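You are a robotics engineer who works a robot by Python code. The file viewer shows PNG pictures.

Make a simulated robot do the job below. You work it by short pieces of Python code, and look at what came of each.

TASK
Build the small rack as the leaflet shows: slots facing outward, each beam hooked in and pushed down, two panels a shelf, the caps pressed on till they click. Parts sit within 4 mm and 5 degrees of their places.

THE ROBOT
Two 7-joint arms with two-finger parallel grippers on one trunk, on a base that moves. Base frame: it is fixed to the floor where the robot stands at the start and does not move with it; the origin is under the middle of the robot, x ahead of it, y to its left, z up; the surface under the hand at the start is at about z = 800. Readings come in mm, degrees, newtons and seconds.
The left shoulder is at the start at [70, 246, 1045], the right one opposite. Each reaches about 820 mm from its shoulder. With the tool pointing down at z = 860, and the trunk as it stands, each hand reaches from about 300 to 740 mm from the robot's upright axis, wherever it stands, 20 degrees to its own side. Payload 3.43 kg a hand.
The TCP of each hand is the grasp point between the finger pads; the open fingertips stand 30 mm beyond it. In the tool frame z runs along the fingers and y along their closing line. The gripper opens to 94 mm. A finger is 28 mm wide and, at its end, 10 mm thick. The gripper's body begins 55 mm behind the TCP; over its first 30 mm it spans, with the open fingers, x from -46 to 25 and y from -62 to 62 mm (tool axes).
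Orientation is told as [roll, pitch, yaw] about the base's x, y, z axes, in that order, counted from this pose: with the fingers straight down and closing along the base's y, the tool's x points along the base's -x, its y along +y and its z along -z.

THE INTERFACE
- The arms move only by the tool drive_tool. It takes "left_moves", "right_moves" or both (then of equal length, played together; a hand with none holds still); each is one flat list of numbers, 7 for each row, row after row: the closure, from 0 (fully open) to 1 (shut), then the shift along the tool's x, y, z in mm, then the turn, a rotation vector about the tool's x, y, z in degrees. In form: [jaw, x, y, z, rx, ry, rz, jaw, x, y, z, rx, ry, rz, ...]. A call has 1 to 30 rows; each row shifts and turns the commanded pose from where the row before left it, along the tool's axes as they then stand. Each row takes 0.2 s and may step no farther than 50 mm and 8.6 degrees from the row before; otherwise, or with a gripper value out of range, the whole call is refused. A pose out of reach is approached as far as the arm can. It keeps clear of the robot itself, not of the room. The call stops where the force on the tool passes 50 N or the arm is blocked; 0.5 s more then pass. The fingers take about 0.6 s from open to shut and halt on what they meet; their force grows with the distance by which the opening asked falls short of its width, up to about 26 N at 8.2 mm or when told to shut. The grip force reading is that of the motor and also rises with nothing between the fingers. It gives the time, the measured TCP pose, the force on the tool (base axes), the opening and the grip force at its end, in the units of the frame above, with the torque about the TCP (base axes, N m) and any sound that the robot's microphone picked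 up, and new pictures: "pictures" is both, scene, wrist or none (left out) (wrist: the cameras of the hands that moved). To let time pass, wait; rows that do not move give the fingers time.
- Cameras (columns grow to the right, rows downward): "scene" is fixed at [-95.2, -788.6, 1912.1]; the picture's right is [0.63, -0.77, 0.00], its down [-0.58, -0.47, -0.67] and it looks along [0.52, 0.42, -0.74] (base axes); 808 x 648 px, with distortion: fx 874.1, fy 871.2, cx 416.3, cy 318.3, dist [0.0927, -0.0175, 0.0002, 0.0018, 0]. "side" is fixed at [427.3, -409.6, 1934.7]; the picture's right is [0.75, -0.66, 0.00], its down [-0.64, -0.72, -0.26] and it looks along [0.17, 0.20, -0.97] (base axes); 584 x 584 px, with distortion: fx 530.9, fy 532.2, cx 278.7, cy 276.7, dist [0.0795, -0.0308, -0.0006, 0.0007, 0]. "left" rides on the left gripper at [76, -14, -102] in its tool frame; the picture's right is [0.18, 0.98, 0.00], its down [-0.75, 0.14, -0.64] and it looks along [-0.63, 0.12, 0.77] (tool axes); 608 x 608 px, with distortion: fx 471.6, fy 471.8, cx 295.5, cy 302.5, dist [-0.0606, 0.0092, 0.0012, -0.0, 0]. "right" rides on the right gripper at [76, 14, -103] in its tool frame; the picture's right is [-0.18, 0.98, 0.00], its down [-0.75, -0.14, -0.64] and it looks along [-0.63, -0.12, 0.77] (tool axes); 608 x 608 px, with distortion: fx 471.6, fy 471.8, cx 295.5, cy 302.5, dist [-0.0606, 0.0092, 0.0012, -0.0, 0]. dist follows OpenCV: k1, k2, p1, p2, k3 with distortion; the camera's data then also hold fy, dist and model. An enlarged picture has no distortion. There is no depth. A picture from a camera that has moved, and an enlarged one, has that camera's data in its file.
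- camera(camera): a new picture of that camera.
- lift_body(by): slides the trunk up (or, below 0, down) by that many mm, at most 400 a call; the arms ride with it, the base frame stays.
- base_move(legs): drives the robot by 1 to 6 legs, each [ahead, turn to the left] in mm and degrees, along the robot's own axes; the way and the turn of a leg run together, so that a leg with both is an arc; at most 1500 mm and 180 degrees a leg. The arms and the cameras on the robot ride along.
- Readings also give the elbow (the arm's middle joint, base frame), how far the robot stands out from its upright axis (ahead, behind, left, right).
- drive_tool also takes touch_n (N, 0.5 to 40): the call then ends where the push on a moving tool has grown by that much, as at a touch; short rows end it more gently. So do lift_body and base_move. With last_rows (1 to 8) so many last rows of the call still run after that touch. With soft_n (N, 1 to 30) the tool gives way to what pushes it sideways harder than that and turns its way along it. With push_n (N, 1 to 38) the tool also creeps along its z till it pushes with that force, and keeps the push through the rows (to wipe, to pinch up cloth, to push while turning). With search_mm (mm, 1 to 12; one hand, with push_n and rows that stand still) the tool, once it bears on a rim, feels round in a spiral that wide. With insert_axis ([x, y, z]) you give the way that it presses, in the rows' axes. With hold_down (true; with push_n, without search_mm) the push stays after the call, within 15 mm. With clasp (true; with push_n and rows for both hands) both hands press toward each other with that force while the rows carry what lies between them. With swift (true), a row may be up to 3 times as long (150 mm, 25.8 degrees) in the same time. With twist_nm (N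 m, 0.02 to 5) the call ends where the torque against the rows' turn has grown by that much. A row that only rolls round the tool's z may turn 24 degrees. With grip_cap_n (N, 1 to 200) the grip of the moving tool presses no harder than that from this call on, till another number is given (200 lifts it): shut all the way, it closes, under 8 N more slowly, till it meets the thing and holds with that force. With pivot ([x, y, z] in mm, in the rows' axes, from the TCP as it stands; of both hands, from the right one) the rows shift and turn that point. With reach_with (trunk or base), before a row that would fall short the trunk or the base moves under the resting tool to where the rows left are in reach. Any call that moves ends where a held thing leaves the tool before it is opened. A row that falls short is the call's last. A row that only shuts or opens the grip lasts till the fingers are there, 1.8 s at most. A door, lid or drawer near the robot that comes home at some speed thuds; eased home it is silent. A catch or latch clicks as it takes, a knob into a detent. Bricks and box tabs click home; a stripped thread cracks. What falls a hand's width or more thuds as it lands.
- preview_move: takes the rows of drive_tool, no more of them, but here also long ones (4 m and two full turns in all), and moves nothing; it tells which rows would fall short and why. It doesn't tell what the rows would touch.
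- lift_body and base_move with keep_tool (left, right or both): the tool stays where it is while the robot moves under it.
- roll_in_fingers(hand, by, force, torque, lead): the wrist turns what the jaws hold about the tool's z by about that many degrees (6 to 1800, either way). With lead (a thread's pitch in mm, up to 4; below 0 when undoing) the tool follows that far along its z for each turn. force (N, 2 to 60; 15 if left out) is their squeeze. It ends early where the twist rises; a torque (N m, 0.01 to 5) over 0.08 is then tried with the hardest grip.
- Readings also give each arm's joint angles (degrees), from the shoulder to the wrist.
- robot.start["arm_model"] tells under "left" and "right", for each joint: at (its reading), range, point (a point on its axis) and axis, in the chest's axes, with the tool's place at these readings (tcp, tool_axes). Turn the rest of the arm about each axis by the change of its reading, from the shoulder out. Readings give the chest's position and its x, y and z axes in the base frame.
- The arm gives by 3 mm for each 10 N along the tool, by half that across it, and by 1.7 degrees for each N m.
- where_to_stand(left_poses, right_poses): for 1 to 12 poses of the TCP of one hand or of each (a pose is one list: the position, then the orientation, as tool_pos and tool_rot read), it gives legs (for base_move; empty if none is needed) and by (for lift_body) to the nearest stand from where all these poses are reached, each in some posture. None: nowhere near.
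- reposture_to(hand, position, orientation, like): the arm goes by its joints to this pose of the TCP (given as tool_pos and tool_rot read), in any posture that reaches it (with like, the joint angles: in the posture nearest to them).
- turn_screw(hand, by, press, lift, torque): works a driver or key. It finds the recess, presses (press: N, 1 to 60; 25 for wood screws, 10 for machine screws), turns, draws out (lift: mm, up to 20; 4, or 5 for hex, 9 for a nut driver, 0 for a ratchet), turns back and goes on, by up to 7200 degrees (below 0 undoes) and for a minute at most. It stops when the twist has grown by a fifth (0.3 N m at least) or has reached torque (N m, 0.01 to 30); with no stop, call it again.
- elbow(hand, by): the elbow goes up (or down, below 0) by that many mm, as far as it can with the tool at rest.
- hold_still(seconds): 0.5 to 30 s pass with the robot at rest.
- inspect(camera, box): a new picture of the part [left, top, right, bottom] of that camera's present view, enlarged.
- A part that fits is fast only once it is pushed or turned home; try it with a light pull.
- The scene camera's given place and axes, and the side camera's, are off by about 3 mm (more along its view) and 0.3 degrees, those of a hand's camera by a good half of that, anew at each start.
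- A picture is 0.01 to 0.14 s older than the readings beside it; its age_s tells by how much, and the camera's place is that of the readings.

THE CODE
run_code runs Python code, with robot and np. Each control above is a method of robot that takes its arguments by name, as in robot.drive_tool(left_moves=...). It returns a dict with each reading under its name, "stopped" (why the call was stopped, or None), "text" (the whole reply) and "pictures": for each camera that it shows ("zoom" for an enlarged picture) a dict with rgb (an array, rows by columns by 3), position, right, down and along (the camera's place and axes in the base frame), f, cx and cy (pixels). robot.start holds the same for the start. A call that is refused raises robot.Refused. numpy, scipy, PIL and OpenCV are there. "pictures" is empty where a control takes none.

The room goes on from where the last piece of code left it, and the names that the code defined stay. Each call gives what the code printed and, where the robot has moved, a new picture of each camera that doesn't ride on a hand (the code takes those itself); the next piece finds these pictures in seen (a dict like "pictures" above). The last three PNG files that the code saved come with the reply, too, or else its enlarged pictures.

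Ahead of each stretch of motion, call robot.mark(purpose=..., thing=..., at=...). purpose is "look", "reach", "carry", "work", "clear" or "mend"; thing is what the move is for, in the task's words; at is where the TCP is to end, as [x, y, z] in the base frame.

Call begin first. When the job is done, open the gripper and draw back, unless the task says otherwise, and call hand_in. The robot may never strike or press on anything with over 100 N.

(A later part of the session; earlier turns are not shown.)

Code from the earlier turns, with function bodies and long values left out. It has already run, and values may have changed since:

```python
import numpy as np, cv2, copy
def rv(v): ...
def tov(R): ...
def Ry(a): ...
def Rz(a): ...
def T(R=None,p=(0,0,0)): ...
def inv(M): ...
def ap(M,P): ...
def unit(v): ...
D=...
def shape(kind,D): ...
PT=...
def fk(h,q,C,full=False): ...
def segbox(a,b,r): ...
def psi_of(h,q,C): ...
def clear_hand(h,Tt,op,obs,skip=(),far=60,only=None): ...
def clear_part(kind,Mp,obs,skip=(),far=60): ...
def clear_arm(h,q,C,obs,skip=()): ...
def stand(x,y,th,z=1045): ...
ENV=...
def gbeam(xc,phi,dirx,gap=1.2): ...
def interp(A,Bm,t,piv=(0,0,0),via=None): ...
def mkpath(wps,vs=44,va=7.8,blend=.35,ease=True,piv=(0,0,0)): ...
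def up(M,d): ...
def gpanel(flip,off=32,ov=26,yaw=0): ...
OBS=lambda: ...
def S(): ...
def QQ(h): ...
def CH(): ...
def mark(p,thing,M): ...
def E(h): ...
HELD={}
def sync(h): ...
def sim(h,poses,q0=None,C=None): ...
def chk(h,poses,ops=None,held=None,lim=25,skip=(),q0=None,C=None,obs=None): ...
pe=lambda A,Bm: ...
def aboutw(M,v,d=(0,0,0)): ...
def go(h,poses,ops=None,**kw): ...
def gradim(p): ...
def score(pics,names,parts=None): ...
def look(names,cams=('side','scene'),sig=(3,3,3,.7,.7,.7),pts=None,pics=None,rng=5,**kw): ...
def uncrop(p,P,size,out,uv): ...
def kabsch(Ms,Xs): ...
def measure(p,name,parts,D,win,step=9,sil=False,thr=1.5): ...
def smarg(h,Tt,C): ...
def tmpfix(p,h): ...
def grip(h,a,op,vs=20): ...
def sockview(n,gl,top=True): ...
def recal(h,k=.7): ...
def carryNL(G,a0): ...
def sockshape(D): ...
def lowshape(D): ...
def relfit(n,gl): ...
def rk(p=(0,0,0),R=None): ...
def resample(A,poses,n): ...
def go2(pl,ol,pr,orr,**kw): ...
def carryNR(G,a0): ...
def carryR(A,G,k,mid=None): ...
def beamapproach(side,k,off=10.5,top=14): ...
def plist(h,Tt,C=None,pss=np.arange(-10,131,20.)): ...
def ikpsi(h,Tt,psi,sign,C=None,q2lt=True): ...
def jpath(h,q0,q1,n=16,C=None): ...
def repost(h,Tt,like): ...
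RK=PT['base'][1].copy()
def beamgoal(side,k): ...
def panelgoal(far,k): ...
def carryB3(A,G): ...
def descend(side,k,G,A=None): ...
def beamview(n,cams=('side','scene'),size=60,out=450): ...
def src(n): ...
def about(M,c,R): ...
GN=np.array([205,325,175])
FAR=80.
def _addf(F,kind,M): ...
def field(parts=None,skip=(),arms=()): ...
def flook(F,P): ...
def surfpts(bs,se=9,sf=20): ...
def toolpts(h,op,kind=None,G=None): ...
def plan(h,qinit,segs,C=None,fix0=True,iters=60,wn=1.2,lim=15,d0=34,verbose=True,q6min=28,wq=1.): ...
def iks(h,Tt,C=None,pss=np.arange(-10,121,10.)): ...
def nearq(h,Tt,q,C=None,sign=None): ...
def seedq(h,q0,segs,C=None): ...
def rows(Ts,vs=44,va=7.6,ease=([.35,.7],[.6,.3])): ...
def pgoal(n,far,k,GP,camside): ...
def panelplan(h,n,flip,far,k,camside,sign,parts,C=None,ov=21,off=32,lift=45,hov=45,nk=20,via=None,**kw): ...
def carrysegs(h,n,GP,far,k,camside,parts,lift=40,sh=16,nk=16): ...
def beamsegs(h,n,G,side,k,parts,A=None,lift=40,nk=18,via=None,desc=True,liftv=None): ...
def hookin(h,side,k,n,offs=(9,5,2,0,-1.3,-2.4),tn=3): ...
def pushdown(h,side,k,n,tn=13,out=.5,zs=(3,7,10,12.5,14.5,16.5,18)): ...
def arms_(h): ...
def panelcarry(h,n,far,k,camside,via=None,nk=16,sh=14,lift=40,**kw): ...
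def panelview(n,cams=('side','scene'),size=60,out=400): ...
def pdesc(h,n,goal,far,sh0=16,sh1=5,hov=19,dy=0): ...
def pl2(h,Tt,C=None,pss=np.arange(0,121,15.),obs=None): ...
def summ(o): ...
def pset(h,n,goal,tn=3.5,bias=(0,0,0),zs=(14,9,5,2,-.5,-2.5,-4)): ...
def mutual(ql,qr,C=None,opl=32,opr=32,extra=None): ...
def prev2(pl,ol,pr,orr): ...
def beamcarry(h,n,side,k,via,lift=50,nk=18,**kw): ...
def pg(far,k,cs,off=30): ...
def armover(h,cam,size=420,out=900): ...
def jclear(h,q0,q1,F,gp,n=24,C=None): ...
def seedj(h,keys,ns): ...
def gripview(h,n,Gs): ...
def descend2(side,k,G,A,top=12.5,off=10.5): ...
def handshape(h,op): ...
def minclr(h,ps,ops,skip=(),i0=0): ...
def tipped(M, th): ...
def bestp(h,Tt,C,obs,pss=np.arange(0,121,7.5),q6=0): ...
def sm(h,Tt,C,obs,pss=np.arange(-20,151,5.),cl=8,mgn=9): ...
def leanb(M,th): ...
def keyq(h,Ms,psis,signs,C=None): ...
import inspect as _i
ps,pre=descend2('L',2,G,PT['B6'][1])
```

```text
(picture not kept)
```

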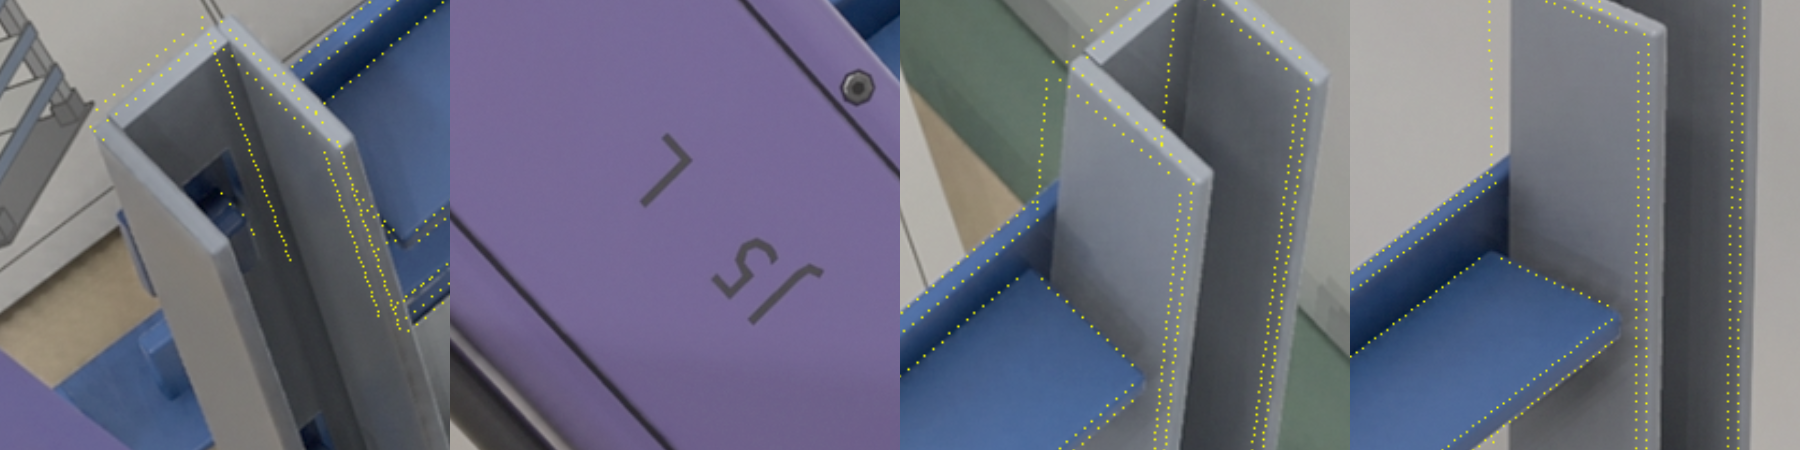

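```python
look(['P3','P4'],sig=(.5,.5,.3,.7,.7,.5),rng=2)
def tops():
    for n in ['P1','P2','P3','P4']:
        M=PT[n][1];print(n,np.round(ap(inv(RK),M[:3,3]),1),np.round(ap(inv(RK),ap(M,[0,0,D['pL']])),1), np.round(tov(RK[:3,:3].T@M[:3,:3]),2))
tops()
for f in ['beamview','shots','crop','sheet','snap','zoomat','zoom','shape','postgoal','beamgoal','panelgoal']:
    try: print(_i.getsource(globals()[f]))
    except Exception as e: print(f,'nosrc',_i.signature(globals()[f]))
```

```text
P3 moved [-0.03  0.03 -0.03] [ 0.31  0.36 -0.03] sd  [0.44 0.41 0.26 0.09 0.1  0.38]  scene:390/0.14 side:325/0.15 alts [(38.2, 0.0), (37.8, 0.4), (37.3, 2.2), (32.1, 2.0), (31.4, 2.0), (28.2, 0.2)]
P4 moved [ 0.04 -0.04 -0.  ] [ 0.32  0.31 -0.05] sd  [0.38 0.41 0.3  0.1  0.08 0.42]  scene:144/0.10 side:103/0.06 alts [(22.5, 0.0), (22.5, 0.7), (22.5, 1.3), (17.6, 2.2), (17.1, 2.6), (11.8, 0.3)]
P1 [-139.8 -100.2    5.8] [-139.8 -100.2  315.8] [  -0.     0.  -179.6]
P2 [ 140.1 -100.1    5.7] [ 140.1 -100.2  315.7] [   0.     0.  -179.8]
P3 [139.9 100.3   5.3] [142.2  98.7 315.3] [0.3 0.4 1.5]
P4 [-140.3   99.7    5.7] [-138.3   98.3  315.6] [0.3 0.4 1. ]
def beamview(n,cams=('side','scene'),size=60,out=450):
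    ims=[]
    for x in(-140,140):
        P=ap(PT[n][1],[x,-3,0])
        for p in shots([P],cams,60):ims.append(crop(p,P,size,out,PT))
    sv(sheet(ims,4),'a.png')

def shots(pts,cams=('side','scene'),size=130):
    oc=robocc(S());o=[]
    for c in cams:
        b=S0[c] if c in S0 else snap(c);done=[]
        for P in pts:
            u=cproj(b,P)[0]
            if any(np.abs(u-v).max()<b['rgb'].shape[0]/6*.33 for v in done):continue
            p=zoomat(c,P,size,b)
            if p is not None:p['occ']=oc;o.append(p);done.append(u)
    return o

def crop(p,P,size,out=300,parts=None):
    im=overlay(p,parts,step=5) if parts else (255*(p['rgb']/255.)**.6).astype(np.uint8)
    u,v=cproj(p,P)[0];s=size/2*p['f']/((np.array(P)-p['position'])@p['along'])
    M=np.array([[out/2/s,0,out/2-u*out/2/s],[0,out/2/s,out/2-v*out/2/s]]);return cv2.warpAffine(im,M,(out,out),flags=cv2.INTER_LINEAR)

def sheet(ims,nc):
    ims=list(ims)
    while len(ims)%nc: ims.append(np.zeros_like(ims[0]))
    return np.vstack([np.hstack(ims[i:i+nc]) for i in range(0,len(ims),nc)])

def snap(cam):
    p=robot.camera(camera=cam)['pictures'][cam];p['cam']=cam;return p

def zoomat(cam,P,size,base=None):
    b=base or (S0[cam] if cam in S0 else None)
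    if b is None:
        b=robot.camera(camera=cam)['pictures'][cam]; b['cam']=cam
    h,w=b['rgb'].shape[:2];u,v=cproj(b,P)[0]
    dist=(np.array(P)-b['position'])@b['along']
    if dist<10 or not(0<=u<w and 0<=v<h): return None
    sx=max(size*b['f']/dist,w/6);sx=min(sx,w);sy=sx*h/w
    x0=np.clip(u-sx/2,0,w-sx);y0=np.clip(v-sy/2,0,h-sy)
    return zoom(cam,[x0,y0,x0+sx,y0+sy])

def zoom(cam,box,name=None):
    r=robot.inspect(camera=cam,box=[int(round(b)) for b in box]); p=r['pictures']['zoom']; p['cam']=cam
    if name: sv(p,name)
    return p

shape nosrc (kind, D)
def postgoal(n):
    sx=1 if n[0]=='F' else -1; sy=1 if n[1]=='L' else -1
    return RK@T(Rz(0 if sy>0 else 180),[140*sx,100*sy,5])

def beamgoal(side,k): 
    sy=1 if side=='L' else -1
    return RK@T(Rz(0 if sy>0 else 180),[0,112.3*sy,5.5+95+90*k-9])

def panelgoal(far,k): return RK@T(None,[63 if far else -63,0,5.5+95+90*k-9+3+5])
at 278 s; pictures: z.png
```

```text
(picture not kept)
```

```python
for n in ['B2','A5','A6','C1','C2','C3','C4']: print(n,np.round(PT[n][1],2).tolist())
print({k:(np.round(v[1][:3,3],0).tolist()) for k,v in ENV.items()})
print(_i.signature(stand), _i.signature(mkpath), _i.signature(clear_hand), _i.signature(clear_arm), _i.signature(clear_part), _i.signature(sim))
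print(S()['robot x, y, heading'],S()['chest position'],[ (k,S()[k]) for k in S() if 'trunk' in k or 'stands' in k])
print(np.round(stand(77,-188,2,1239),2),np.round(CH(),2))
ob={k:v for k,v in OBS().items() if k!='B2'}
for xc in (-20,5,30):
  for phi in (50,57,64):
    G=gbeam(xc,phi,-1,gap=8)
    for th in (0,-3,3):
        Tg=(leanb(PT['B2'][1],th) if th else PT['B2'][1])@G
        print(xc,phi,th,'hand',clear_hand('left',Tg,30,ob)[:3],end=' | ')
    print()
    print('    grasp',sm('left',PT['B2'][1]@G,CH(),ob),' R2',sm('left',beamgoal('R',2)@G,CH(),ob),'hand',clear_hand('left',beamgoal('R',2)@G,25,ob)[:2])
```

```text
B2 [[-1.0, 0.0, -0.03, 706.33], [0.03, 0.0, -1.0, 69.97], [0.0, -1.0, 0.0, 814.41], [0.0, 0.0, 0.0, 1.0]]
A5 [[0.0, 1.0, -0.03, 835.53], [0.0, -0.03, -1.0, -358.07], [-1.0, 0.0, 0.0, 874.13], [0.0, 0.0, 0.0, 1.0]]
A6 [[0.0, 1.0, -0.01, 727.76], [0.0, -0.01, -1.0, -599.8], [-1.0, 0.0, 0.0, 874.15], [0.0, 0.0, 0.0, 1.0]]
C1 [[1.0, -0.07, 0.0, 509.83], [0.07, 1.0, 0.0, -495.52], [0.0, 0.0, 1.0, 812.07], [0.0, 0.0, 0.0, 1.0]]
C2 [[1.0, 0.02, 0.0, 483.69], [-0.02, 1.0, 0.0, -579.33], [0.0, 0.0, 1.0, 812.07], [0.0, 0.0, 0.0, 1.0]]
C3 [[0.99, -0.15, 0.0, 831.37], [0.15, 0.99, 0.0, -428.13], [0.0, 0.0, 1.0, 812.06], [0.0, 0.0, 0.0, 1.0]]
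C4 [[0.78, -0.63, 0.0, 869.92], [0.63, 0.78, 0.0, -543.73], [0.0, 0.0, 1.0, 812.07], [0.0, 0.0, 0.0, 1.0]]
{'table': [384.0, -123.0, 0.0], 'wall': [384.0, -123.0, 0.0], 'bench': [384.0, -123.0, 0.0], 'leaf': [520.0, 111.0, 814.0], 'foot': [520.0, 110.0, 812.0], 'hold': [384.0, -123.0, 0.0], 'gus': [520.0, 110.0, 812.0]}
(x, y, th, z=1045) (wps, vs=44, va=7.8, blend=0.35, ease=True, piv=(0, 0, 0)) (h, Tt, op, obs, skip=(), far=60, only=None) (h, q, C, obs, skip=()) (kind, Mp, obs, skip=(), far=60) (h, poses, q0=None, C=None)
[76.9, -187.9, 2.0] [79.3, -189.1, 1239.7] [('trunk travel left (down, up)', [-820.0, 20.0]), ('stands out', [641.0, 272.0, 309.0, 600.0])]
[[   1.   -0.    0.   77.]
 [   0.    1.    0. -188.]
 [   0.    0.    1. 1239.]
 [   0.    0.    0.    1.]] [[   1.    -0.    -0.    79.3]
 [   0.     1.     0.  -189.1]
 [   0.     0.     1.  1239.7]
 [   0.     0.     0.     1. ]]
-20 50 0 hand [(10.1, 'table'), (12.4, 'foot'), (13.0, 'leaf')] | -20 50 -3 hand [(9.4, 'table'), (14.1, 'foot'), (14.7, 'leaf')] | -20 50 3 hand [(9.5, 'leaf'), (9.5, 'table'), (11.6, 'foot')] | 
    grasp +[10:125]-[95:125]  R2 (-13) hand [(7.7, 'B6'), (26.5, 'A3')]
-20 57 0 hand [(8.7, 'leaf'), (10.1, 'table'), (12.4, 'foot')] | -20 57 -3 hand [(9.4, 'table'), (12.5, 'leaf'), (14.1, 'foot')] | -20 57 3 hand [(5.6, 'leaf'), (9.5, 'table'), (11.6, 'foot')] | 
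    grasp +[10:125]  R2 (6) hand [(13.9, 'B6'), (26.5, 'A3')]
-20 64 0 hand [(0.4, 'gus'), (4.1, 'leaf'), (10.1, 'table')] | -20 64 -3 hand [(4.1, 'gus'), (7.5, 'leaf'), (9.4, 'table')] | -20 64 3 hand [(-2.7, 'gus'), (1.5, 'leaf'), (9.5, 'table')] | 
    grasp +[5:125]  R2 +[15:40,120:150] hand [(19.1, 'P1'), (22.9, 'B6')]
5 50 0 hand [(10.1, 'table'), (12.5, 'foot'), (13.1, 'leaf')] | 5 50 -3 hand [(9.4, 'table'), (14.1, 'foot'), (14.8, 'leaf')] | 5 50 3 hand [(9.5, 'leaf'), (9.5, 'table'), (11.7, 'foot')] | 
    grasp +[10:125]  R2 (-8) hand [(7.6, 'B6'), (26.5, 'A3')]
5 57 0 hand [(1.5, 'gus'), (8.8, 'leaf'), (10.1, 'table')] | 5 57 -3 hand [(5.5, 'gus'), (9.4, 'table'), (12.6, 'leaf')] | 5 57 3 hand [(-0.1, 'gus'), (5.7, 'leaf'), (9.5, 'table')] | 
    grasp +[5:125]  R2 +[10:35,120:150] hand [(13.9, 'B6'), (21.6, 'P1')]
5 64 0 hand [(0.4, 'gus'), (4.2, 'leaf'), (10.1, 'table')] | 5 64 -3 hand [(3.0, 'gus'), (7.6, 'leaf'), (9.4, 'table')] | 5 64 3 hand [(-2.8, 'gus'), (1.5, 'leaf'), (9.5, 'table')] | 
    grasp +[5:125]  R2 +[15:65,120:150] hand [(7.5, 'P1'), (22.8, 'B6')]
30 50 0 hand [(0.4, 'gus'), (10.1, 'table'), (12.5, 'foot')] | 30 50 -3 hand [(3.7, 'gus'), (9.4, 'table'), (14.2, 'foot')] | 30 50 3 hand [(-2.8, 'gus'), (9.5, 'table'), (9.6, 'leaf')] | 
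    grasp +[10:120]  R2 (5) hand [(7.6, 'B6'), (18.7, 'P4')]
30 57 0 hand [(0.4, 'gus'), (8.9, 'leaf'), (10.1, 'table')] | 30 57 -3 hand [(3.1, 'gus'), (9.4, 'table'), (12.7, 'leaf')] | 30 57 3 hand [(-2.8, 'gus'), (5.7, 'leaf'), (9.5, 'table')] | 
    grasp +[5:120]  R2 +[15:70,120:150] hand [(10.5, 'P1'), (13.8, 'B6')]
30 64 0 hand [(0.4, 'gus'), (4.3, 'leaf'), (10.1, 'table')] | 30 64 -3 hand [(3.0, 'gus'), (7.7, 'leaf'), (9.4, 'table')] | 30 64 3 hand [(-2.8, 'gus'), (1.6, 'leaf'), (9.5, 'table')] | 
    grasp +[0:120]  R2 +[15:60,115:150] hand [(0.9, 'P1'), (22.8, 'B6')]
at 278 s; pictures: none, as the robot has not moved
```

```python
G2=gbeam(5,57,-1,gap=8);M2t=leanb(PT['B2'][1],-3)
print('grasp');pl2('left',M2t@G2,pss=np.arange(0,151,15.),obs=ob)
hi,md,pre=beamapproach('R',2)
print('R2');pl2('left',beamgoal('R',2)@G2,pss=np.arange(0,166,15.),obs=ob)
print('hi');pl2('left',hi@G2,pss=np.arange(0,166,15.),obs=ob)
print(np.round(M2t@G2,2));print(np.round(hi@G2,2));print(np.round(E('left'),2))
```

```text
grasp
   0 [[103, -1, 0, 92, -15, 53, 163]] [ 429.   65. 1276.] (48.4, 'B4')
   15 [[102, 10, 10, 92, -16, 53, 149]] [ 423.  117. 1271.] (48.4, 'B4')
   30 [[99, 21, 21, 92, -17, 52, 135]] [ 411.  165. 1255.] (48.3, 'B4')
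   45 [[93, 31, 33, 92, -18, 51, 121]] [ 391.  207. 1229.] (48.3, 'B4')
   60 [[84, 40, 48, 92, -18, 50, 106]] [ 365.  238. 1195.] (48.3, 'B4')
   75 [[71, 46, 67, 92, -18, 49, 92]] [ 336.  258. 1156.] (47.2, 'leaf')
   90 [[54, 49, 89, 92, -18, 48, 77]] [ 305.  264. 1115.] (44.8, 'leaf')
   105 [[37, 47, 111, 92, -17, 47, 63]] [ 274.  257. 1073.] (45.6, 'leaf')
   120 [[24, 41, 130, 92, -16, 46, 47]] [ 245.  236. 1034.] (48.3, 'B4')
   135 [[14, 32, 146, 92, -15, 45, 32]] [ 221.  204. 1000.] (48.3, 'B4')
R2
   0 [[127, -21, 15, 99, -30, 78, -109]] [ 375.  -45. 1377.] (17.1, 'P4')
   15 [[123, -10, 23, 99, -34, 75, -119]] [ 395.    8. 1370.] (17.1, 'P4')
   30 [[117, 1, 31, 99, -38, 72, -130]] [ 409.   59. 1349.] (11.1, 'P4')
   45 [[110, 11, 41, 99, -41, 67, -140]] [ 417.  104. 1317.] (4.2, 'P4')
   60 [[101, 19, 52, 99, -43, 61, -150]] [ 417.  142. 1275.] (2.0, 'P4')
   75 [[90, 25, 65, 99, -44, 55, -160]] [ 409.  169. 1226.] (3.0, 'P4')
   90 [[77, 29, 80, 99, -44, 49, -172], [77, 29, 80, 99, 162, -49, 34]] [ 394.  184. 1173.] (3.4, 'P4')
   105 [[63, 29, 96, 99, 161, -43, 18]] [ 374.  185. 1120.] (5.2, 'P4')
   120 [[49, 27, 111, 99, -36, 37, 161], [49, 27, 111, 99, 163, -37, -1]] [ 348.  173. 1071.] (8.4, 'P4')
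   135 [[38, 21, 124, 99, -28, 32, 142]] [ 320.  148. 1029.] (12.6, 'P4')
   150 [[28, 13, 136, 99, -16, 29, 119]] [291. 111. 997.] (17.0, 'P4')
   165 [[20, 4, 146, 99, -3, 28, 93]] [263.  66. 976.] (17.0, 'P4')
hi
   0 [[139, -19, 21, 103, -25, 67, -105]] [ 341.  -37. 1427.] (36.3, 'P4')
   15 [[134, -8, 28, 103, -27, 66, -117]] [ 365.   16. 1419.] (36.3, 'P4')
   30 [[127, 3, 36, 103, -29, 63, -130]] [ 385.   66. 1397.] (36.3, 'P4')
   45 [[119, 12, 45, 103, -30, 60, -142]] [ 399.  111. 1362.] (36.3, 'P4')
   60 [[109, 20, 57, 103, -31, 57, -155]] [ 407.  147. 1316.] (31.8, 'P4')
   75 [[97, 26, 70, 103, -30, 53, -168]] [ 408.  171. 1263.] (26.3, 'P4')
   105 [[69, 28, 100, 103, -26, 46, 162]] [ 389.  180. 1149.] (15.5, 'P4')
   120 [[56, 25, 114, 103, -22, 44, 146]] [ 370.  164. 1096.] (15.3, 'P4')
   135 [[44, 18, 127, 103, -17, 42, 128]] [ 347.  136. 1050.] (19.9, 'P4')
   150 [[35, 10, 137, 103, -12, 41, 110]] [ 322.   97. 1015.] (25.9, 'P4')
   165 [[27, 0, 146, 103, -6, 41, 91]] [294.  50. 993.] (31.3, 'P4')
[[  0.5  -0.    0.8 683.7]
 [ -0.1  -1.    0.   67.6]
 [  0.8  -0.1  -0.5 851.1]
 [  0.    0.    0.    1. ]]
[[   0.5    0.     0.9  689.4]
 [   0.9    0.    -0.5 -223.6]
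 [   0.     1.     0.  1161. ]
 [   0.     0.     0.     1. ]]
[[   0.6    0.     0.8  683.7]
 [  -0.8    0.1    0.6  -61.7]
 [  -0.    -1.     0.  1079.8]
 [   0.     0.     0.     1. ]]
at 278 s; pictures: none, as the robot has not moved
```

```python
def standr(th,z=1239.7,x=77,y=-188):
    return stand(x,y,th,z)
print(np.round(stand(77,-188,20,1239),2))
for th in (2,8,14,20,26,32):
    C=stand(79,-189,th-2,1239.7) if False else None
print(S()['chest axes'])
```

```text
[[   0.9   -0.3    0.    77. ]
 [   0.3    0.9    0.  -188. ]
 [   0.     0.     1.  1239. ]
 [   0.     0.     0.     1. ]]
[[0.9993, 0.0378, 0.0003], [-0.0378, 0.9993, 0.0], [-0.0003, 0.0, 1.0]]
at 278 s; pictures: none, as the robot has not moved
```

```python
def CS(th,z=1239.7): return stand(79,-189,th,z)
ob2={k:v for k,v in OBS().items() if k!='B2'}
ob3=dict(ob2);ob3['B2']=('beam',beamgoal('R',2))
hiR=beamapproach('R',2)[0]
for th in (2,8,14,20,26,32,40):
    C=CS(th)
    print(th,'B2 grasp',sm('left',M2t@G2,C,ob2,pss=np.arange(-20,171,5.)),'hi',sm('left',hiR@G2,C,ob2,pss=np.arange(-20,171,5.)),'R2',sm('left',beamgoal('R',2)@G2,C,ob2,pss=np.arange(-20,171,5.)))
for th in (2,8,14,20,26,32,40,48):
    C=CS(th);s='%d: '%th
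    for n in ('A5','A6'):
        for fl in (1,-1):
            for off in (31,6):
                s+=' %s f%d o%d %s'%(n,fl,off,sm('right',PT[n][1]@gpanel(fl,off=off,ov=21),C,{k:v for k,v in ob3.items() if k!=n}))
    print(s)
    s='      '
    for far,off in ((1,31),(0,6),(0,31)):
        for cs in (1,-1):
            s+=' far%d o%d cs%d %s'%(far,off,cs,sm('right',pg(far,2,cs,off),C,ob3))
    print(s)
```

```text
2 B2 grasp +[0:125] hi +[10:65,105:150] R2 +[10:35,120:150]
8 B2 grasp +[5:135] hi +[15:70,110:155] R2 +[20:45,120:155]
14 B2 grasp +[5:140] hi +[25:70,110:160] R2 +[30:70,125:165]
20 B2 grasp +[10:150] hi +[35:75,110:160] R2 +[40:90,125:165]-[85:110]
26 B2 grasp +[25:155] hi +[55:80,115:140] R2 +[60:95,130:150]-[65:120]
32 B2 grasp +[40:160] hi (7) R2 (8)
40 B2 grasp (5) hi - R2 -
2:  A5 f1 o31 - A5 f1 o6 - A5 f-1 o31 - A5 f-1 o6 - A6 f1 o31 +[10:120]-[30:120] A6 f1 o6 +[10:125]-[35:125] A6 f-1 o31 - A6 f-1 o6 +[5:125]-[-20:125]
       far1 o31 cs1 +[25:150]-[25:70] far1 o31 cs-1 +[35:35,95:150]-[35:75,145:150] far0 o6 cs1 +[35:150]-[35:95] far0 o6 cs-1 +[70:150]-[35:95,150:150] far0 o31 cs1 +[30:150]-[30:90] far0 o31 cs-1 +[70:150]-[40:95,150:150]
8:  A5 f1 o31 - A5 f1 o6 - A5 f-1 o31 - A5 f-1 o6 - A6 f1 o31 +[10:110]-[35:110] A6 f1 o6 +[10:115]-[35:115] A6 f-1 o31 +[5:125]-[-20:125] A6 f-1 o6 +[10:115]-[-20:115]
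       far1 o31 cs1 +[15:50,90:150]-[15:50] far1 o31 cs-1 +[25:35,90:150]-[25:80,145:150] far0 o6 cs1 +[25:150]-[25:95] far0 o6 cs-1 +[30:30,65:150]-[30:100,150:150] far0 o31 cs1 +[25:150]-[25:95] far0 o31 cs-1 +[65:150]-[35:100,150:150]
14:  A5 f1 o31 +[5:130]-[-20:130] A5 f1 o6 - A5 f-1 o31 - A5 f-1 o6 - A6 f1 o31 +[10:100]-[-20:-15,35:100] A6 f1 o6 +[10:105]-[35:105] A6 f-1 o31 +[10:115]-[-20:115] A6 f-1 o6 +[10:40,80:105]-[-20:105]
       far1 o31 cs1 +[10:40,105:145]-[10:40] far1 o31 cs-1 +[15:35,105:150]-[15:65,150:150] far0 o6 cs1 +[20:150]-[20:100] far0 o6 cs-1 +[25:30,60:150]-[25:100,150:150] far0 o31 cs1 +[20:150]-[20:100] far0 o31 cs-1 +[25:30,60:150]-[25:105,150:150]
20:  A5 f1 o31 +[10:125]-[-10:125] A5 f1 o6 +[5:125]-[-20:125] A5 f-1 o31 - A5 f-1 o6 +[5:5,120:130]-[-20:130] A6 f1 o31 +[10:85]-[-20:-10,35:85] A6 f1 o6 +[10:90]-[-20:-15,35:90] A6 f-1 o31 +[10:100]-[-20:100] A6 f-1 o6 +[10:35,85:95]-[-20:95]
       far1 o31 cs1 +[5:35,110:140]-[5:35] far1 o31 cs-1 +[10:35,115:150]-[10:60,150:150] far0 o6 cs1 +[15:55,90:150]-[15:55,90:105] far0 o6 cs-1 +[20:30,90:150]-[20:55,90:105,150:150] far0 o31 cs1 +[15:55,85:150]-[15:55,85:100] far0 o31 cs-1 +[20:30,60:60,95:150]-[20:60,95:105,150:150]
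26:  A5 f1 o31 +[10:115]-[0:115] A5 f1 o6 +[10:120]-[-10:120] A5 f-1 o31 +[0:40,80:130]-[-20:130] A5 f-1 o6 -[-20:120] A6 f1 o31 +[10:40,70:85]-[-20:-5,35:40,70:85] A6 f1 o6 +[10:65,80:80]-[-20:-10,40:65,80:80] A6 f-1 o31 +[10:90]-[-20:90] A6 f-1 o6 +[10:35]-[-20:80]
       far1 o31 cs1 +[-5:30,115:130]-[-5:30] far1 o31 cs-1 +[5:35,120:140]-[5:60] far0 o6 cs1 +[15:45,100:150]-[15:45,100:105] far0 o6 cs-1 +[15:30,105:150]-[15:45,105:105,150:150] far0 o31 cs1 (7) far0 o31 cs-1 +[15:30,105:150]-[15:45,105:110,150:150]
32:  A5 f1 o31 +[10:105]-[5:105] A5 f1 o6 +[10:110]-[0:110] A5 f-1 o31 -[-20:115] A5 f-1 o6 -[-20:110] A6 f1 o31 +[10:20,95:150]-[-20:0,95:150] A6 f1 o6 +[10:25,90:95,150:150]-[-20:-5,90:95,150:150] A6 f-1 o31 +[10:50,70:90]-[-20:50,70:90] A6 f-1 o6 +[10:30,80:80,90:90]-[-20:30,65:80,90:90]
       far1 o31 cs1 +[-10:30]-[-10:30] far1 o31 cs-1 +[0:35,125:130]-[0:55] far0 o6 cs1 (6) far0 o6 cs-1 (7) far0 o31 cs1 - far0 o31 cs-1 +[10:30,115:150]-[10:40,150:150]
40:  A5 f1 o31 +[10:85]-[10:85] A5 f1 o6 +[10:95]-[5:95] A5 f-1 o31 -[-20:105] A5 f-1 o6 -[-20:95] A6 f1 o31 +[105:150]-[-20:0,105:150] A6 f1 o6 +[105:150]-[-20:0,105:150] A6 f-1 o31 +[10:15,95:150]-[-20:15,95:150] A6 f-1 o6 +[10:10,100:150]-[-20:10,100:150]
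       far1 o31 cs1 +[-15:25]-[-15:25] far1 o31 cs-1 +[-10:30]-[-10:55] far0 o6 cs1 - far0 o6 cs-1 - far0 o31 cs1 - far0 o31 cs-1 (5)
48:  A5 f1 o31 +[10:35,65:80]-[10:35,65:80] A5 f1 o6 +[10:50,70:90]-[10:50,70:90] A5 f-1 o31 -[-20:80] A5 f-1 o6 -[-20:65,75:80] A6 f1 o31 +[115:150]-[-20:-10,115:150] A6 f1 o6 +[110:150]-[-20:-10,110:150] A6 f-1 o31 +[105:150]-[-20:-5,105:150] A6 f-1 o6 +[110:150]-[-20:-10,110:150]
       far1 o31 cs1 (6) far1 o31 cs-1 +[-15:30]-[-15:60] far0 o6 cs1 - far0 o6 cs-1 - far0 o31 cs1 - far0 o31 cs-1 -
at 278 s; pictures: none, as the robot has not moved
```

```python
C20=CS(20)
PTx=dict(PT);PTx['B2']=('beam',M2t)
segs=beamsegs('left','B2',G2,'R',2,PTx,liftv=[0,-6,50],nk=18)
res={}
for ps0 in (100,115,130,140):
    q0=ikpsi('left',M2t@G2,ps0,1,C20)
    mid=up(T(interp(M2t,hiR,.35)[:3,:3],[690,50,1190]),0)@G2
    ks=keyq('left',[segs[0]['goal'],mid,segs[1]['goal'],segs[2]['goal'],segs[3]['goal']],[ps0,130,140,140,140],[1]*5,C20)
    Qi=seedj('left',[q0]+ks,[2,9,9,1,segs[3]['n']])
    p=plan('left',Qi,segs,C20,fix0=False,q6min=15)
    print(ps0,[round(psi_of('left',q,C20)) for q in p['Q'][::3]]);res[ps0]=p
pshow(res[115])
```

```text
plan cost 17 it 14 clr 22 arm 24 marg (14.5, 'q2@20') null 1 len 15.2 q [57. 21. 89. 70. -7. 38. 65.] [ 38.  -8. 126.  78.  -3.  21. 109.]
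100 [100, 98, 102, 107, 115, 126, 140, 149]
plan cost 17 it 16 clr 22 arm 24 marg (14.5, 'q2@20') null 1 len 15.2 q [57. 21. 89. 70. -7. 38. 65.] [ 38.  -8. 126.  78.  -3.  21. 109.]
115 [100, 98, 102, 107, 115, 126, 140, 149]
plan cost 17 it 16 clr 22 arm 24 marg (14.5, 'q2@20') null 1 len 15.2 q [57. 21. 89. 70. -7. 38. 65.] [ 38.  -8. 126.  78.  -3.  21. 109.]
130 [100, 98, 102, 107, 115, 126, 140, 149]
plan cost 17 it 16 clr 22 arm 24 marg (14.5, 'q2@20') null 1 len 15.2 q [57. 21. 89. 70. -7. 38. 65.] [ 38.  -8. 126.  78.  -3.  21. 109.]
140 [100, 98, 102, 107, 115, 126, 140, 149]
[684.  65. 876.] [ 0.8  0.  -0.5] [ 0.5 -0.1  0.8] [60. 23. 89. 75. -5. 41. 62.] [99. 50.]
[684.  62. 901.] [ 0.8  0.  -0.5] [ 0.5 -0.1  0.8] [63. 24. 88. 79. -2. 45. 60.] [99. 50.]
[688.  61. 929.] [ 0.8 -0.  -0.5] [ 0.5 -0.   0.8] [65. 26. 90. 82.  1. 45. 60.] [30. 50.]
[694.  61. 960.] [ 0.9 -0.  -0.5] [0.5 0.1 0.9] [66. 27. 92. 84.  4. 45. 60.] [31. 50.]
[701.  61. 992.] [ 0.9 -0.1 -0.5] [0.5 0.1 0.9] [67. 28. 94. 86.  7. 44. 62.] [31. 50.]
[ 707.   61. 1026.] [ 0.9 -0.1 -0.5] [0.5 0.2 0.9] [68. 29. 97. 87. 10. 44. 63.] [35. 50.]
[ 712.   60. 1059.] [ 0.9 -0.1 -0.4] [0.4 0.3 0.8] [ 70.  29. 100.  88.  14.  43.  65.] [32. 50.]
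[ 716.   57. 1092.] [ 0.9 -0.1 -0.4] [0.4 0.4 0.8] [ 70.  29. 103.  89.  17.  43.  67.] [32. 50.]
[ 720.   52. 1123.] [ 0.9 -0.2 -0.3] [0.4 0.5 0.8] [ 71.  29. 106.  89.  20.  43.  69.] [31. 50.]
[ 723.   41. 1150.] [ 0.9 -0.2 -0.3] [0.4 0.6 0.7] [ 71.  28. 109.  89.  22.  43.  72.] [22. 50.]
[ 725.   21. 1168.] [ 0.9 -0.2 -0.3] [0.4 0.7 0.7] [ 71.  25. 112.  89.  22.  43.  76.] [22. 50.]
[ 725.   -6. 1178.] [ 0.9 -0.3 -0.2] [0.4 0.7 0.6] [ 69.  22. 114.  89.  20.  42.  80.] [25. 50.]
[ 723.  -36. 1183.] [ 0.9 -0.3 -0.2] [0.4 0.8 0.5] [ 67.  19. 116.  88.  18.  42.  85.] [27. 50.]
[ 720.  -67. 1186.] [ 0.9 -0.4 -0.2] [0.4 0.8 0.4] [ 64.  15. 118.  88.  15.  41.  89.] [35. 50.]
[ 715.  -98. 1186.] [ 0.9 -0.4 -0.1] [0.4 0.8 0.3] [ 61.  11. 120.  88.  13.  40.  93.] [34. 50.]
[ 710. -129. 1186.] [ 0.9 -0.4 -0.1] [0.5 0.9 0.3] [ 58.   6. 122.  87.  10.  39.  97.] [38. 31.]
[ 704. -159. 1186.] [ 0.9 -0.5 -0.1] [0.5 0.9 0.2] [ 55.   2. 123.  86.   7.  37. 100.] [41. 26.]
[ 698. -186. 1184.] [ 0.9 -0.5 -0. ] [0.5 0.9 0.1] [ 52.  -2. 124.  85.   4.  35. 103.] [36. 24.]
[ 693. -209. 1180.] [ 0.9 -0.5 -0. ] [0.5 0.9 0. ] [ 49.  -6. 125.  84.   1.  34. 106.] [36. 29.]
[ 689. -224. 1173.] [ 0.9 -0.5  0. ] [0.5 0.9 0. ] [ 46.  -8. 126.  83.  -1.  32. 107.] [32. 50.]
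[ 689. -224. 1161.] [ 0.9 -0.5  0. ] [0.5 0.9 0. ] [ 45.  -8. 126.  82.  -1.  30. 108.] [99. 31.]
[ 689. -220. 1096.] [ 0.9 -0.5  0. ] [0.5 0.9 0. ] [ 38.  -8. 126.  78.  -3.  21. 109.] [99. 27.]
at 278 s; pictures: none, as the robot has not moved
```

```python
pB2=res[115]
HELD.pop('left',None)
A=E('left');q=QQ('left');Tt,Ms,axs,pts=fk('left',q,CH(),True);W=pts[5];print('wrist',np.round(W),np.round(ap(inv(RK),W)))
for dx,dy,yaw in [(0,0,-4),(0,0,-5),(0,0,-6),(0,-4,-4),(-6,-4,-3),(-10,0,-5),(-10,-5,-4)]:
    Bq=up(about(A,W,Rz(yaw)),[dx,dy,6])
    ps=[A,up(A,3),interp(up(A,5),Bq,.5),Bq,up(Bq,15),up(Bq,40),up(Bq,75)]
    print(dx,dy,yaw,end=' ');chk('left',ps[3:],26,lim=22)
```

```text
wrist [ 529. -173. 1075.] [-181.  -34.  263.]
0 0 -4 rows 4 margin (13.3, 'q2@0') maxstep 5 min|q6| 112
  hand-B6 0.4@1; arm-P1 12.2@0
  q first [ 115.2   -9.7   32.6   91.   -97.2 -114.2  -90.8] last [ 125.5   -5.2   37.4   96.4  -96.2 -112.1  -98.1] psi [27, 27, 27, 27]
0 0 -5 rows 4 margin (13.3, 'q2@0') maxstep 7 min|q6| 111
  hand-B6 3.6@1; arm-P1 12.2@0; hand-P1 21.6@0
  q first [ 115.2   -9.7   32.6   91.   -98.5 -113.3  -91.2] last [ 125.5   -5.2   37.4   96.4  -97.5 -111.2  -98.6] psi [27, 27, 27, 27]
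0 0 -6 rows 4 margin (13.3, 'q2@0') maxstep 8 min|q6| 110
  hand-B6 6.9@1; arm-P1 12.2@0; hand-P1 20.3@0
  q first [ 115.2   -9.7   32.7   91.   -99.8 -112.5  -91.7] last [ 125.5   -5.2   37.4   96.4  -98.7 -110.2  -99. ] psi [27, 27, 27, 27]
0 -4 -4 rows 4 margin (12.9, 'q2@0') maxstep 5 min|q6| 112
  hand-B6 4.4@1; arm-P1 8.8@0; hand-P1 20.7@0
  q first [ 115.   -10.1   32.9   90.4  -96.9 -114.4  -91. ] last [ 125.2   -5.6   37.8   95.8  -95.9 -112.4  -98.2] psi [27, 27, 27, 28]
-6 -4 -3 rows 4 margin (12.7, 'q2@0') maxstep 5 min|q6| 114
  hand-B6 0.9@1; arm-P1 12.2@0; hand-P1 17.0@0
  q first [ 115.6  -10.3   33.    91.8  -94.7 -116.1  -89.3] last [ 125.8   -5.6   37.9   97.2  -93.8 -114.3  -96.6] psi [27, 27, 27, 28]
-10 0 -5 rows 4 margin (13.2, 'q2@0') maxstep 5 min|q6| 113
  hand-B6 3.2@1; hand-P1 13.2@0; arm-P1 17.7@0
  q first [ 116.2   -9.8   32.8   93.2  -97.  -115.   -89.2] last [ 126.4   -5.1   37.7   98.7  -96.1 -112.8  -96.8] psi [27, 27, 27, 27]
-10 -5 -4 rows 4 margin (12.6, 'q2@0') maxstep 5 min|q6| 114
  hand-B6 4.9@1; hand-P1 11.7@0; arm-P1 13.8@0
  q first [ 115.9  -10.4   33.1   92.6  -95.2 -116.   -89. ] last [ 126.1   -5.6   38.2   98.   -94.4 -114.1  -96.5] psi [27, 27, 27, 28]
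at 278 s; pictures: none, as the robot has not moved
```

```python
Bq=up(about(A,W,Rz(-7)),[-3,0,6])
Fall=field(PT,arms=arms_('right'));gpL=np.vstack(toolpts('left',30))
Dturn=C20@inv(CH())
b2=M2t@G2
out=[]
for ra in ([0,0,100],[0,0,130],[-40,0,130],[-80,0,130],[-40,40,120],[-100,0,110],[-80,40,120],[-130,20,110]):
    psA=rows([A,up(A,3),Bq,up(Bq,70),up(Bq,ra)]);qs,m=sim('left',psA);qa=qs[-1]
    for rb in ([0,-5,120],[-60,-5,120],[-120,-10,130],[-160,-15,150],[-100,-5,200],[-40,0,250],[0,0,330],[-100,0,330],[-180,-10,100],[-180,0,220]):
        Rb=up(b2,rb)
        psB=rows([b2,up(b2,[0,-3,40]),Rb]);qsb,m2=sim('left',psB,pB2['Q'][0],C20);qb=qsb[-1]
        dmin,da,L,Ts,qq=jclear('left',qa,qb,Fall,gpL,C=C20)
        P=np.array([M[:3,3] for M in Ts]);a0=fk('left',qa,C20)[:3,3];b0=Rb[:3,3];u=unit(b0-a0);t=np.clip((P-a0)@u,0,np.linalg.norm(b0-a0));dev=np.linalg.norm(P-a0-t[:,None]*u,axis=1).max()
        out.append((round(float(min(dmin,da))),ra,rb,round(float(dmin)),round(float(da)),round(L,1),round(dev),round(min(a0[2],b0[2])-P[:,2].min()),m,m2))
out.sort(key=lambda x:-x[0])
for o in out[:25]:print(o)
```

```text
(20, [-80, 0, 130], [0, 0, 330], 23, 20, np.float64(50.8), 305, 131, (13.1, 'q2@0'), (45.2, 'q2@0'))
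(20, [-80, 0, 130], [-100, 0, 330], 42, 20, np.float64(50.7), 312, 139, (13.1, 'q2@0'), (24.3, 'q4@9'))
(20, [-40, 40, 120], [-100, 0, 330], 30, 20, np.float64(51.0), 277, 154, (13.0, 'q2@0'), (24.3, 'q4@9'))
(20, [-100, 0, 110], [0, 0, 330], 37, 20, np.float64(50.4), 307, 146, (13.1, 'q2@0'), (45.2, 'q2@0'))
(20, [-100, 0, 110], [-100, 0, 330], 54, 20, np.float64(50.3), 315, 152, (13.1, 'q2@0'), (24.3, 'q4@9'))
(20, [-80, 40, 120], [-100, 0, 330], 60, 20, np.float64(50.7), 303, 151, (13.1, 'q2@0'), (24.3, 'q4@9'))
(20, [-130, 20, 110], [0, 0, 330], 54, 20, np.float64(50.1), 320, 145, (13.1, 'q2@0'), (45.2, 'q2@0'))
(20, [-130, 20, 110], [-100, 0, 330], 69, 20, np.float64(50.0), 323, 151, (13.1, 'q2@0'), (24.3, 'q4@9'))
(19, [-80, 40, 120], [0, 0, 330], 19, 20, np.float64(50.8), 316, 144, (13.1, 'q2@0'), (45.2, 'q2@0'))
(11, [-40, 0, 130], [-100, 0, 330], 11, 20, np.float64(51.1), 286, 142, (13.0, 'q2@0'), (24.3, 'q4@9'))
(11, [-80, 0, 130], [-40, 0, 250], 11, 20, np.float64(50.7), 308, 72, (13.1, 'q2@0'), (38.2, 'q4@7'))
(8, [-40, 40, 120], [0, 0, 330], 8, 20, np.float64(51.1), 296, 146, (13.0, 'q2@0'), (45.2, 'q2@0'))
(8, [-100, 0, 110], [-40, 0, 250], 8, 20, np.float64(50.2), 312, 85, (13.1, 'q2@0'), (38.2, 'q4@7'))
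(7, [-40, 40, 120], [-40, 0, 250], 7, 20, np.float64(51.0), 281, 89, (13.0, 'q2@0'), (38.2, 'q4@7'))
(7, [-80, 40, 120], [-40, 0, 250], 7, 20, np.float64(50.6), 309, 85, (13.1, 'q2@0'), (38.2, 'q4@7'))
(7, [-130, 20, 110], [-180, 0, 220], 7, 20, np.float64(49.8), 313, 68, (13.1, 'q2@0'), (7.9, 'q4@8'))
(6, [-40, 0, 130], [-40, 0, 250], 6, 20, np.float64(51.0), 292, 78, (13.0, 'q2@0'), (38.2, 'q4@7'))
(6, [-80, 40, 120], [-180, 0, 220], 6, 20, np.float64(50.5), 276, 74, (13.1, 'q2@0'), (7.9, 'q4@8'))
(5, [-130, 20, 110], [-40, 0, 250], 5, 20, np.float64(49.9), 320, 83, (13.1, 'q2@0'), (38.2, 'q4@7'))
(4, [-100, 0, 110], [-180, 0, 220], 4, 20, np.float64(50.1), 299, 72, (13.1, 'q2@0'), (7.9, 'q4@8'))
(3, [-80, 0, 130], [-180, 0, 220], 3, 20, np.float64(50.6), 284, 62, (13.1, 'q2@0'), (7.9, 'q4@8'))
(1, [0, 0, 100], [-180, 0, 220], 1, 15, np.float64(51.0), 246, 102, (13.0, 'q2@0'), (7.9, 'q4@8'))
(1, [-80, 40, 120], [-180, -10, 100], 1, 20, np.float64(50.5), 274, 0, (13.1, 'q2@0'), (18.2, 'q4@7'))
(1, [-130, 20, 110], [-180, -10, 100], 1, 20, np.float64(49.9), 303, 0, (13.1, 'q2@0'), (18.2, 'q4@7'))
(0, [-40, 0, 130], [-180, 0, 220], 0, 20, np.float64(51.0), 262, 70, (13.0, 'q2@0'), (7.9, 'q4@8'))
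at 278 s; pictures: none, as the robot has not moved
```

```python
psA=rows([A,up(A,3),Bq,up(Bq,70),up(Bq,[-20,0,110])]);qs,m=sim('left',psA);qa=qs[-1]
Aa=fk('left',qa,C20);print(np.round(Aa[:3,3]),np.round(qa))
gp=toolpts('left',30)
pre2=up(b2,[-6,-8,45])
outs={}
for nn in (30,):
  for psi_ in (90,105):
    sg=[dict(n=nn,goal=up(b2,[-25,-12,110]),F=Fall,g=gp,start=Aa),dict(n=2,goal=pre2,F=Fall,g=gp,free=False)]
    ks=keyq('left',[sg[0]['goal'],pre2],[psi_,psi_],[1,1],C20)
    mid=(qa+ks[0])/2+np.array([15,10,0,20,0,0,0])
    Qi=seedj('left',[qa,mid]+ks,[nn//2,nn//2,2])
    p=plan('left',Qi,sg,C20,q6min=0,iters=120,d0=45);outs[psi_]=p
    print([round(psi_of('left',q,C20)) for q in p['Q'][::2]])
pshow(outs[105])
```

```text
[ 611.   95. 1196.] [ 132.   -3.   40.  103.  -96. -111. -100.]
plan cost 704 it 38 clr -0 arm 19 marg (20.2, 'q2@0') null 17 len 53.1 q [ 132.   -3.   40.  103.  -96. -111. -100.] [ 47.  23. 109.  80.  -6.  47.  41.]
[27, 31, 33, 36, 40, 44, 49, 54, 59, 63, 68, 75, 87, 102, 107, 116, 118]
plan cost 473 it 18 clr -0 arm 18 marg (20.2, 'q2@0') null 8 len 53.6 q [ 132.   -3.   40.  103.  -96. -111. -100.] [ 50.  23. 105.  80.  -5.  47.  45.]
[27, 31, 33, 36, 40, 45, 50, 54, 58, 61, 64, 68, 75, 97, 108, 112, 114]
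[ 599.   97. 1191.] [ 0.6  0.8 -0.1] [ 0.8 -0.6  0.1] [ 132.   -2.   43.  102.  -87. -113.  -92.] [31. 50.]
[ 586.   97. 1185.] [ 0.5  0.8 -0.2] [ 0.8 -0.5  0.3] [ 133.   -1.   45.  101.  -79. -113.  -85.] [33. 50.]
[ 574.   94. 1177.] [ 0.5  0.8 -0.3] [ 0.9 -0.3  0.4] [ 134.   -0.   47.  101.  -71. -112.  -78.] [41. 50.]
[ 561.   89. 1169.] [ 0.4  0.8 -0.4] [ 0.9 -0.1  0.5] [ 134.    1.   49.  100.  -64. -110.  -71.] [45. 50.]
[ 549.   81. 1162.] [ 0.3  0.8 -0.6] [0.8 0.1 0.5] [ 135.    2.   51.   99.  -57. -107.  -65.] [43. 50.]
[ 537.   71. 1155.] [ 0.2  0.7 -0.7] [0.8 0.3 0.6] [ 135.    4.   52.   99.  -51. -105.  -59.] [40. 50.]
[ 526.   60. 1150.] [ 0.2  0.6 -0.8] [0.7 0.5 0.5] [ 135.    7.   53.   99.  -46. -101.  -54.] [41. 50.]
[ 517.   46. 1147.] [ 0.1  0.5 -0.9] [0.6 0.6 0.4] [135.   9.  55.  99. -40. -98. -48.] [46. 50.]
[ 508.   32. 1147.] [ 0.1  0.3 -0.9] [0.5 0.8 0.3] [135.  12.  56.  99. -36. -94. -43.] [44. 50.]
[ 501.   16. 1148.] [ 0.1  0.2 -1. ] [0.4 0.9 0.2] [135.  15.  57. 100. -32. -90. -38.] [39. 50.]
[ 496.   -1. 1153.] [ 0.  0. -1.] [0.2 1.  0.1] [135.  18.  58. 101. -28. -85. -33.] [37. 50.]
[ 494.  -17. 1160.] [ 0.  -0.1 -1. ] [ 0.1  1.  -0.1] [134.  20.  59. 101. -24. -80. -28.] [35. 50.]
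[ 495.  -34. 1169.] [ 0.1 -0.3 -1. ] [-0.1  1.  -0.3] [134.  23.  60. 102. -21. -74. -24.] [35. 50.]
[ 499.  -49. 1181.] [ 0.1 -0.4 -0.9] [-0.2  0.9 -0.4] [132.  25.  61. 102. -18. -68. -20.] [37. 50.]
[ 506.  -64. 1195.] [ 0.1 -0.5 -0.8] [-0.4  0.8 -0.5] [131.  27.  62. 102. -16. -62. -16.] [40. 50.]
[ 515.  -77. 1210.] [ 0.2 -0.6 -0.8] [-0.5  0.6 -0.6] [130.  28.  63. 102. -13. -56. -12.] [51. 50.]
[ 525.  -89. 1228.] [ 0.2 -0.7 -0.7] [-0.6  0.4 -0.7] [129.  29.  65. 102. -10. -49.  -8.] [66. 50.]
[ 537. -100. 1246.] [ 0.3 -0.8 -0.6] [-0.7  0.2 -0.7] [128.  30.  66. 102.  -8. -41.  -5.] [82. 50.]
[ 549. -109. 1265.] [ 0.3 -0.8 -0.5] [-0.8  0.  -0.6] [126.  31.  67. 103.  -5. -34.  -2.] [82. 50.]
[ 561. -117. 1282.] [ 0.4 -0.8 -0.4] [-0.8 -0.2 -0.6] [124.  31.  69. 103.  -2. -26.   1.] [82. 50.]
[ 575. -123. 1298.] [ 0.5 -0.8 -0.3] [-0.8 -0.3 -0.5] [122.  30.  71. 103.   1. -18.   4.] [82. 50.]
[ 590. -128. 1308.] [ 0.6 -0.8 -0.2] [-0.8 -0.5 -0.3] [120.  30.  73. 103.   4.  -9.   6.] [82. 50.]
[ 605. -129. 1308.] [ 0.6 -0.8 -0.1] [-0.8 -0.6 -0.1] [116.  29.  76. 103.   6.   0.   7.] [82. 50.]
[ 619. -124. 1292.] [ 0.7 -0.7 -0.1] [-0.7 -0.7  0.1] [109.  28.  80. 104.   6.  12.   9.] [82. 50.]
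[ 633. -107. 1243.] [ 0.8 -0.6 -0.1] [-0.5 -0.8  0.3] [ 98.  29.  84. 106.   2.  24.  11.] [67. 50.]
[ 645.  -67. 1132.] [ 0.9 -0.4 -0.1] [-0.3 -0.8  0.5] [ 76.  31.  91. 105. -14.  32.  18.] [ 1. 18.]
[ 664.   14. 1046.] [ 0.9 -0.3 -0.2] [-0.1 -0.7  0.8] [ 58.  34. 101.  98. -20.  28.  32.] [-0. 50.]
[ 666.   56. 1005.] [ 0.9 -0.2 -0.3] [ 0.2 -0.4  0.9] [ 55.  35. 103.  96. -13.  36.  37.] [22. 50.]
[661.  63. 982.] [ 0.9 -0.  -0.4] [ 0.4 -0.2  0.9] [ 55.  33. 104.  96.  -6.  49.  39.] [33. 50.]
[659.  56. 961.] [ 0.8  0.  -0.5] [ 0.5 -0.1  0.8] [ 55.  29. 104.  93.  -2.  57.  41.] [28. 50.]
[668.  58. 929.] [ 0.8  0.  -0.5] [ 0.5 -0.1  0.8] [ 52.  27. 104.  87.  -4.  52.  43.] [99. 50.]
[678.  60. 896.] [ 0.8  0.  -0.5] [ 0.5 -0.1  0.8] [ 50.  23. 105.  80.  -5.  47.  45.] [99. 50.]
at 278 s; pictures: none, as the robot has not moved
```

```python
def fieldT(Dm,parts,skip=(),arms=()):
    F=np.full(GN,FAR,np.float32)
    for n,(k,M) in list(ENV.items())+list(parts.items()):
        if n not in skip:_addf(F,k,Dm@M)
    for h,q,C,op in arms:
        C=Dm@C;Tt,Ms,axs,pts=fk(h,q,C,True);_addf(F,(lambda D:handshape(h,op)),Tt)
        for k,M in(segbox(pts[1],pts[3],60),segbox(pts[3],pts[5],50),segbox(pts[5],ap(Tt,[0,0,-150]),48)):_addf(F,k,M)
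    return F
F1=fieldT(Dturn,PT,arms=arms_('right'));F2=field(PT)
ps0=rows([A,up(A,3),Bq,up(Bq,60)]);qs,m=sim('left',ps0);qa=qs[-1];Aa=Dturn@up(Bq,60)
print(np.round(ap(ENV['leaf'][1],[0,0,0])),[ (np.round(lo),np.round(hi_)) for lo,hi_,k in shape(ENV['leaf'][0],D)],np.round(ENV['leaf'][1],2))
outs={}
for mid_,psi_ in (([600,55,1215],95),([640,60,1215],95),([560,40,1215],95)):
    Mm=T(rv([18,0,0])@Ry(-12)@b2[:3,:3],mid_)
    sg=[dict(n=36,goal=Mm,F=F1,g=gp,start=Aa),dict(n=8,goal=up(b2,[-14,-10,90]),F=F2,g=gp),dict(n=1,goal=pre2,F=F2,g=gp,free=False)]
    ks=keyq('left',[Mm,sg[1]['goal'],pre2],[psi_]*3,[1]*3,C20)
    mid=(qa+ks[0])/2+np.array([20,0,0,0,0,0,0])
    Qi=seedj('left',[qa,mid]+ks,[18,18,8,1])
    p=plan('left',Qi,sg,C20,q6min=0,iters=120,d0=40);outs[tuple(mid_)]=p
    print([round(psi_of('left',q,C20)) for q in p['Q'][::3]])
pshow(outs[(600,55,1215)],2)
```

```text
[520. 111. 814.] [(array([0., 0., 0.]), array([421.,   3., 306.]))] [[  1.    0.    0.  520.5]
 [ -0.    0.9   0.5 110.8]
 [  0.   -0.5   0.9 814. ]
 [  0.    0.    0.    1. ]]
plan cost 63 it 30 clr 27 arm 16 marg (16.9, 'q2@0') null 5 len 56.5 q [ 124.   -6.   37.   96. -100. -110.  -97.] [73. 23. 72. 80. -2. 43. 76.]
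[27, 33, 37, 41, 46, 52, 57, 61, 64, 67, 70, 72, 72, 76, 79, 83]
plan cost 62 it 31 clr 27 arm 16 marg (16.9, 'q2@0') null 4 len 56.3 q [ 124.   -6.   37.   96. -100. -110.  -97.] [74. 23. 72. 80. -2. 43. 76.]
[27, 33, 36, 40, 45, 51, 56, 60, 62, 65, 69, 71, 72, 76, 79, 82]
plan cost 64 it 31 clr 27 arm 17 marg (14.9, 'q4@34') null 5 len 56.8 q [ 124.   -6.   37.   96. -100. -110.  -97.] [73. 23. 72. 80. -2. 43. 76.]
[27, 34, 37, 41, 47, 53, 58, 62, 64, 67, 70, 71, 72, 76, 79, 83]
[ 622.  107. 1151.] [ 0.6  0.8 -0.1] [ 0.8 -0.6  0.1] [ 125.   -4.   40.   96.  -93. -111.  -92.] [32. 16.]
[ 609.  109. 1156.] [ 0.5  0.8 -0.2] [ 0.8 -0.4  0.4] [ 126.   -2.   44.   93.  -79. -111.  -81.] [35. 50.]
[ 598.  105. 1155.] [ 0.3  0.8 -0.4] [ 0.8 -0.1  0.5] [ 127.   -1.   48.   89.  -67. -110.  -71.] [33. 50.]
[ 587.   97. 1151.] [ 0.2  0.7 -0.6] [0.7 0.3 0.6] [ 128.    2.   50.   86.  -55. -107.  -61.] [35. 50.]
[ 578.   85. 1147.] [ 0.1  0.6 -0.8] [0.6 0.6 0.5] [ 128.    5.   52.   84.  -45. -103.  -51.] [34. 50.]
[ 571.   71. 1142.] [ 0.1  0.3 -0.9] [0.3 0.9 0.3] [128.   9.  54.  83. -36. -97. -41.] [34. 50.]
[ 566.   58. 1137.] [ 0.   0.1 -1. ] [0.  1.  0.1] [127.  14.  55.  83. -30. -90. -32.] [32. 50.]
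[ 564.   45. 1136.] [ 0.1 -0.2 -1. ] [-0.3  1.  -0.2] [126.  20.  55.  86. -24. -80. -23.] [46. 50.]
[ 565.   34. 1138.] [ 0.1 -0.4 -0.9] [-0.5  0.8 -0.4] [125.  26.  55.  89. -20. -70. -15.] [63. 50.]
[ 571.   25. 1145.] [ 0.2 -0.6 -0.8] [-0.7  0.5 -0.5] [124.  31.  56.  92. -16. -58.  -8.] [50. 50.]
[ 579.   18. 1155.] [ 0.4 -0.7 -0.7] [-0.8  0.1 -0.5] [122.  36.  55.  97. -13. -44.  -1.] [44. 50.]
[ 588.   15. 1168.] [ 0.5 -0.7 -0.5] [-0.9 -0.3 -0.4] [122.  39.  55. 102.  -9. -29.   5.] [41. 50.]
[ 598.   16. 1182.] [ 0.6 -0.7 -0.4] [-0.8 -0.6 -0.3] [121.  42.  56. 107.  -5. -13.  11.] [38. 50.]
[ 606.   19. 1196.] [ 0.8 -0.6 -0.3] [-0.6 -0.8 -0. ] [120.  44.  58. 111.  -0.   3.  16.] [49. 50.]
[ 610.   26. 1210.] [ 0.9 -0.4 -0.2] [-0.4 -0.9  0.3] [118.  45.  61. 115.   3.  20.  21.] [52. 50.]
[ 610.   35. 1222.] [ 0.9 -0.3 -0.2] [-0.1 -0.8  0.5] [117.  45.  66. 119.   6.  38.  28.] [65. 50.]
[ 606.   45. 1229.] [ 1.  -0.1 -0.2] [ 0.1 -0.7  0.7] [116.  43.  69. 121.   9.  55.  36.] [77. 50.]
[ 600.   52. 1226.] [ 1.   0.1 -0.3] [ 0.3 -0.5  0.8] [116.  40.  72. 121.  12.  69.  44.] [82. 50.]
[ 607.   59. 1192.] [ 0.9  0.1 -0.4] [ 0.4 -0.3  0.9] [111.  38.  73. 118.  12.  73.  52.] [63. 50.]
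[ 628.   65. 1130.] [ 0.9  0.1 -0.4] [ 0.4 -0.2  0.9] [103.  37.  72. 112.  10.  67.  58.] [39. 50.]
[ 647.   67. 1058.] [ 0.9  0.1 -0.5] [ 0.5 -0.1  0.9] [ 94.  34.  72. 104.   8.  59.  64.] [34. 50.]
[663.  62. 982.] [ 0.8  0.  -0.5] [ 0.5 -0.1  0.8] [84. 30. 72. 94.  5. 51. 69.] [31. 50.]
[678.  60. 896.] [ 0.8  0.  -0.5] [ 0.5 -0.1  0.8] [73. 23. 72. 80. -2. 43. 76.] [99. 50.]
at 278 s; pictures: none, as the robot has not moved
```

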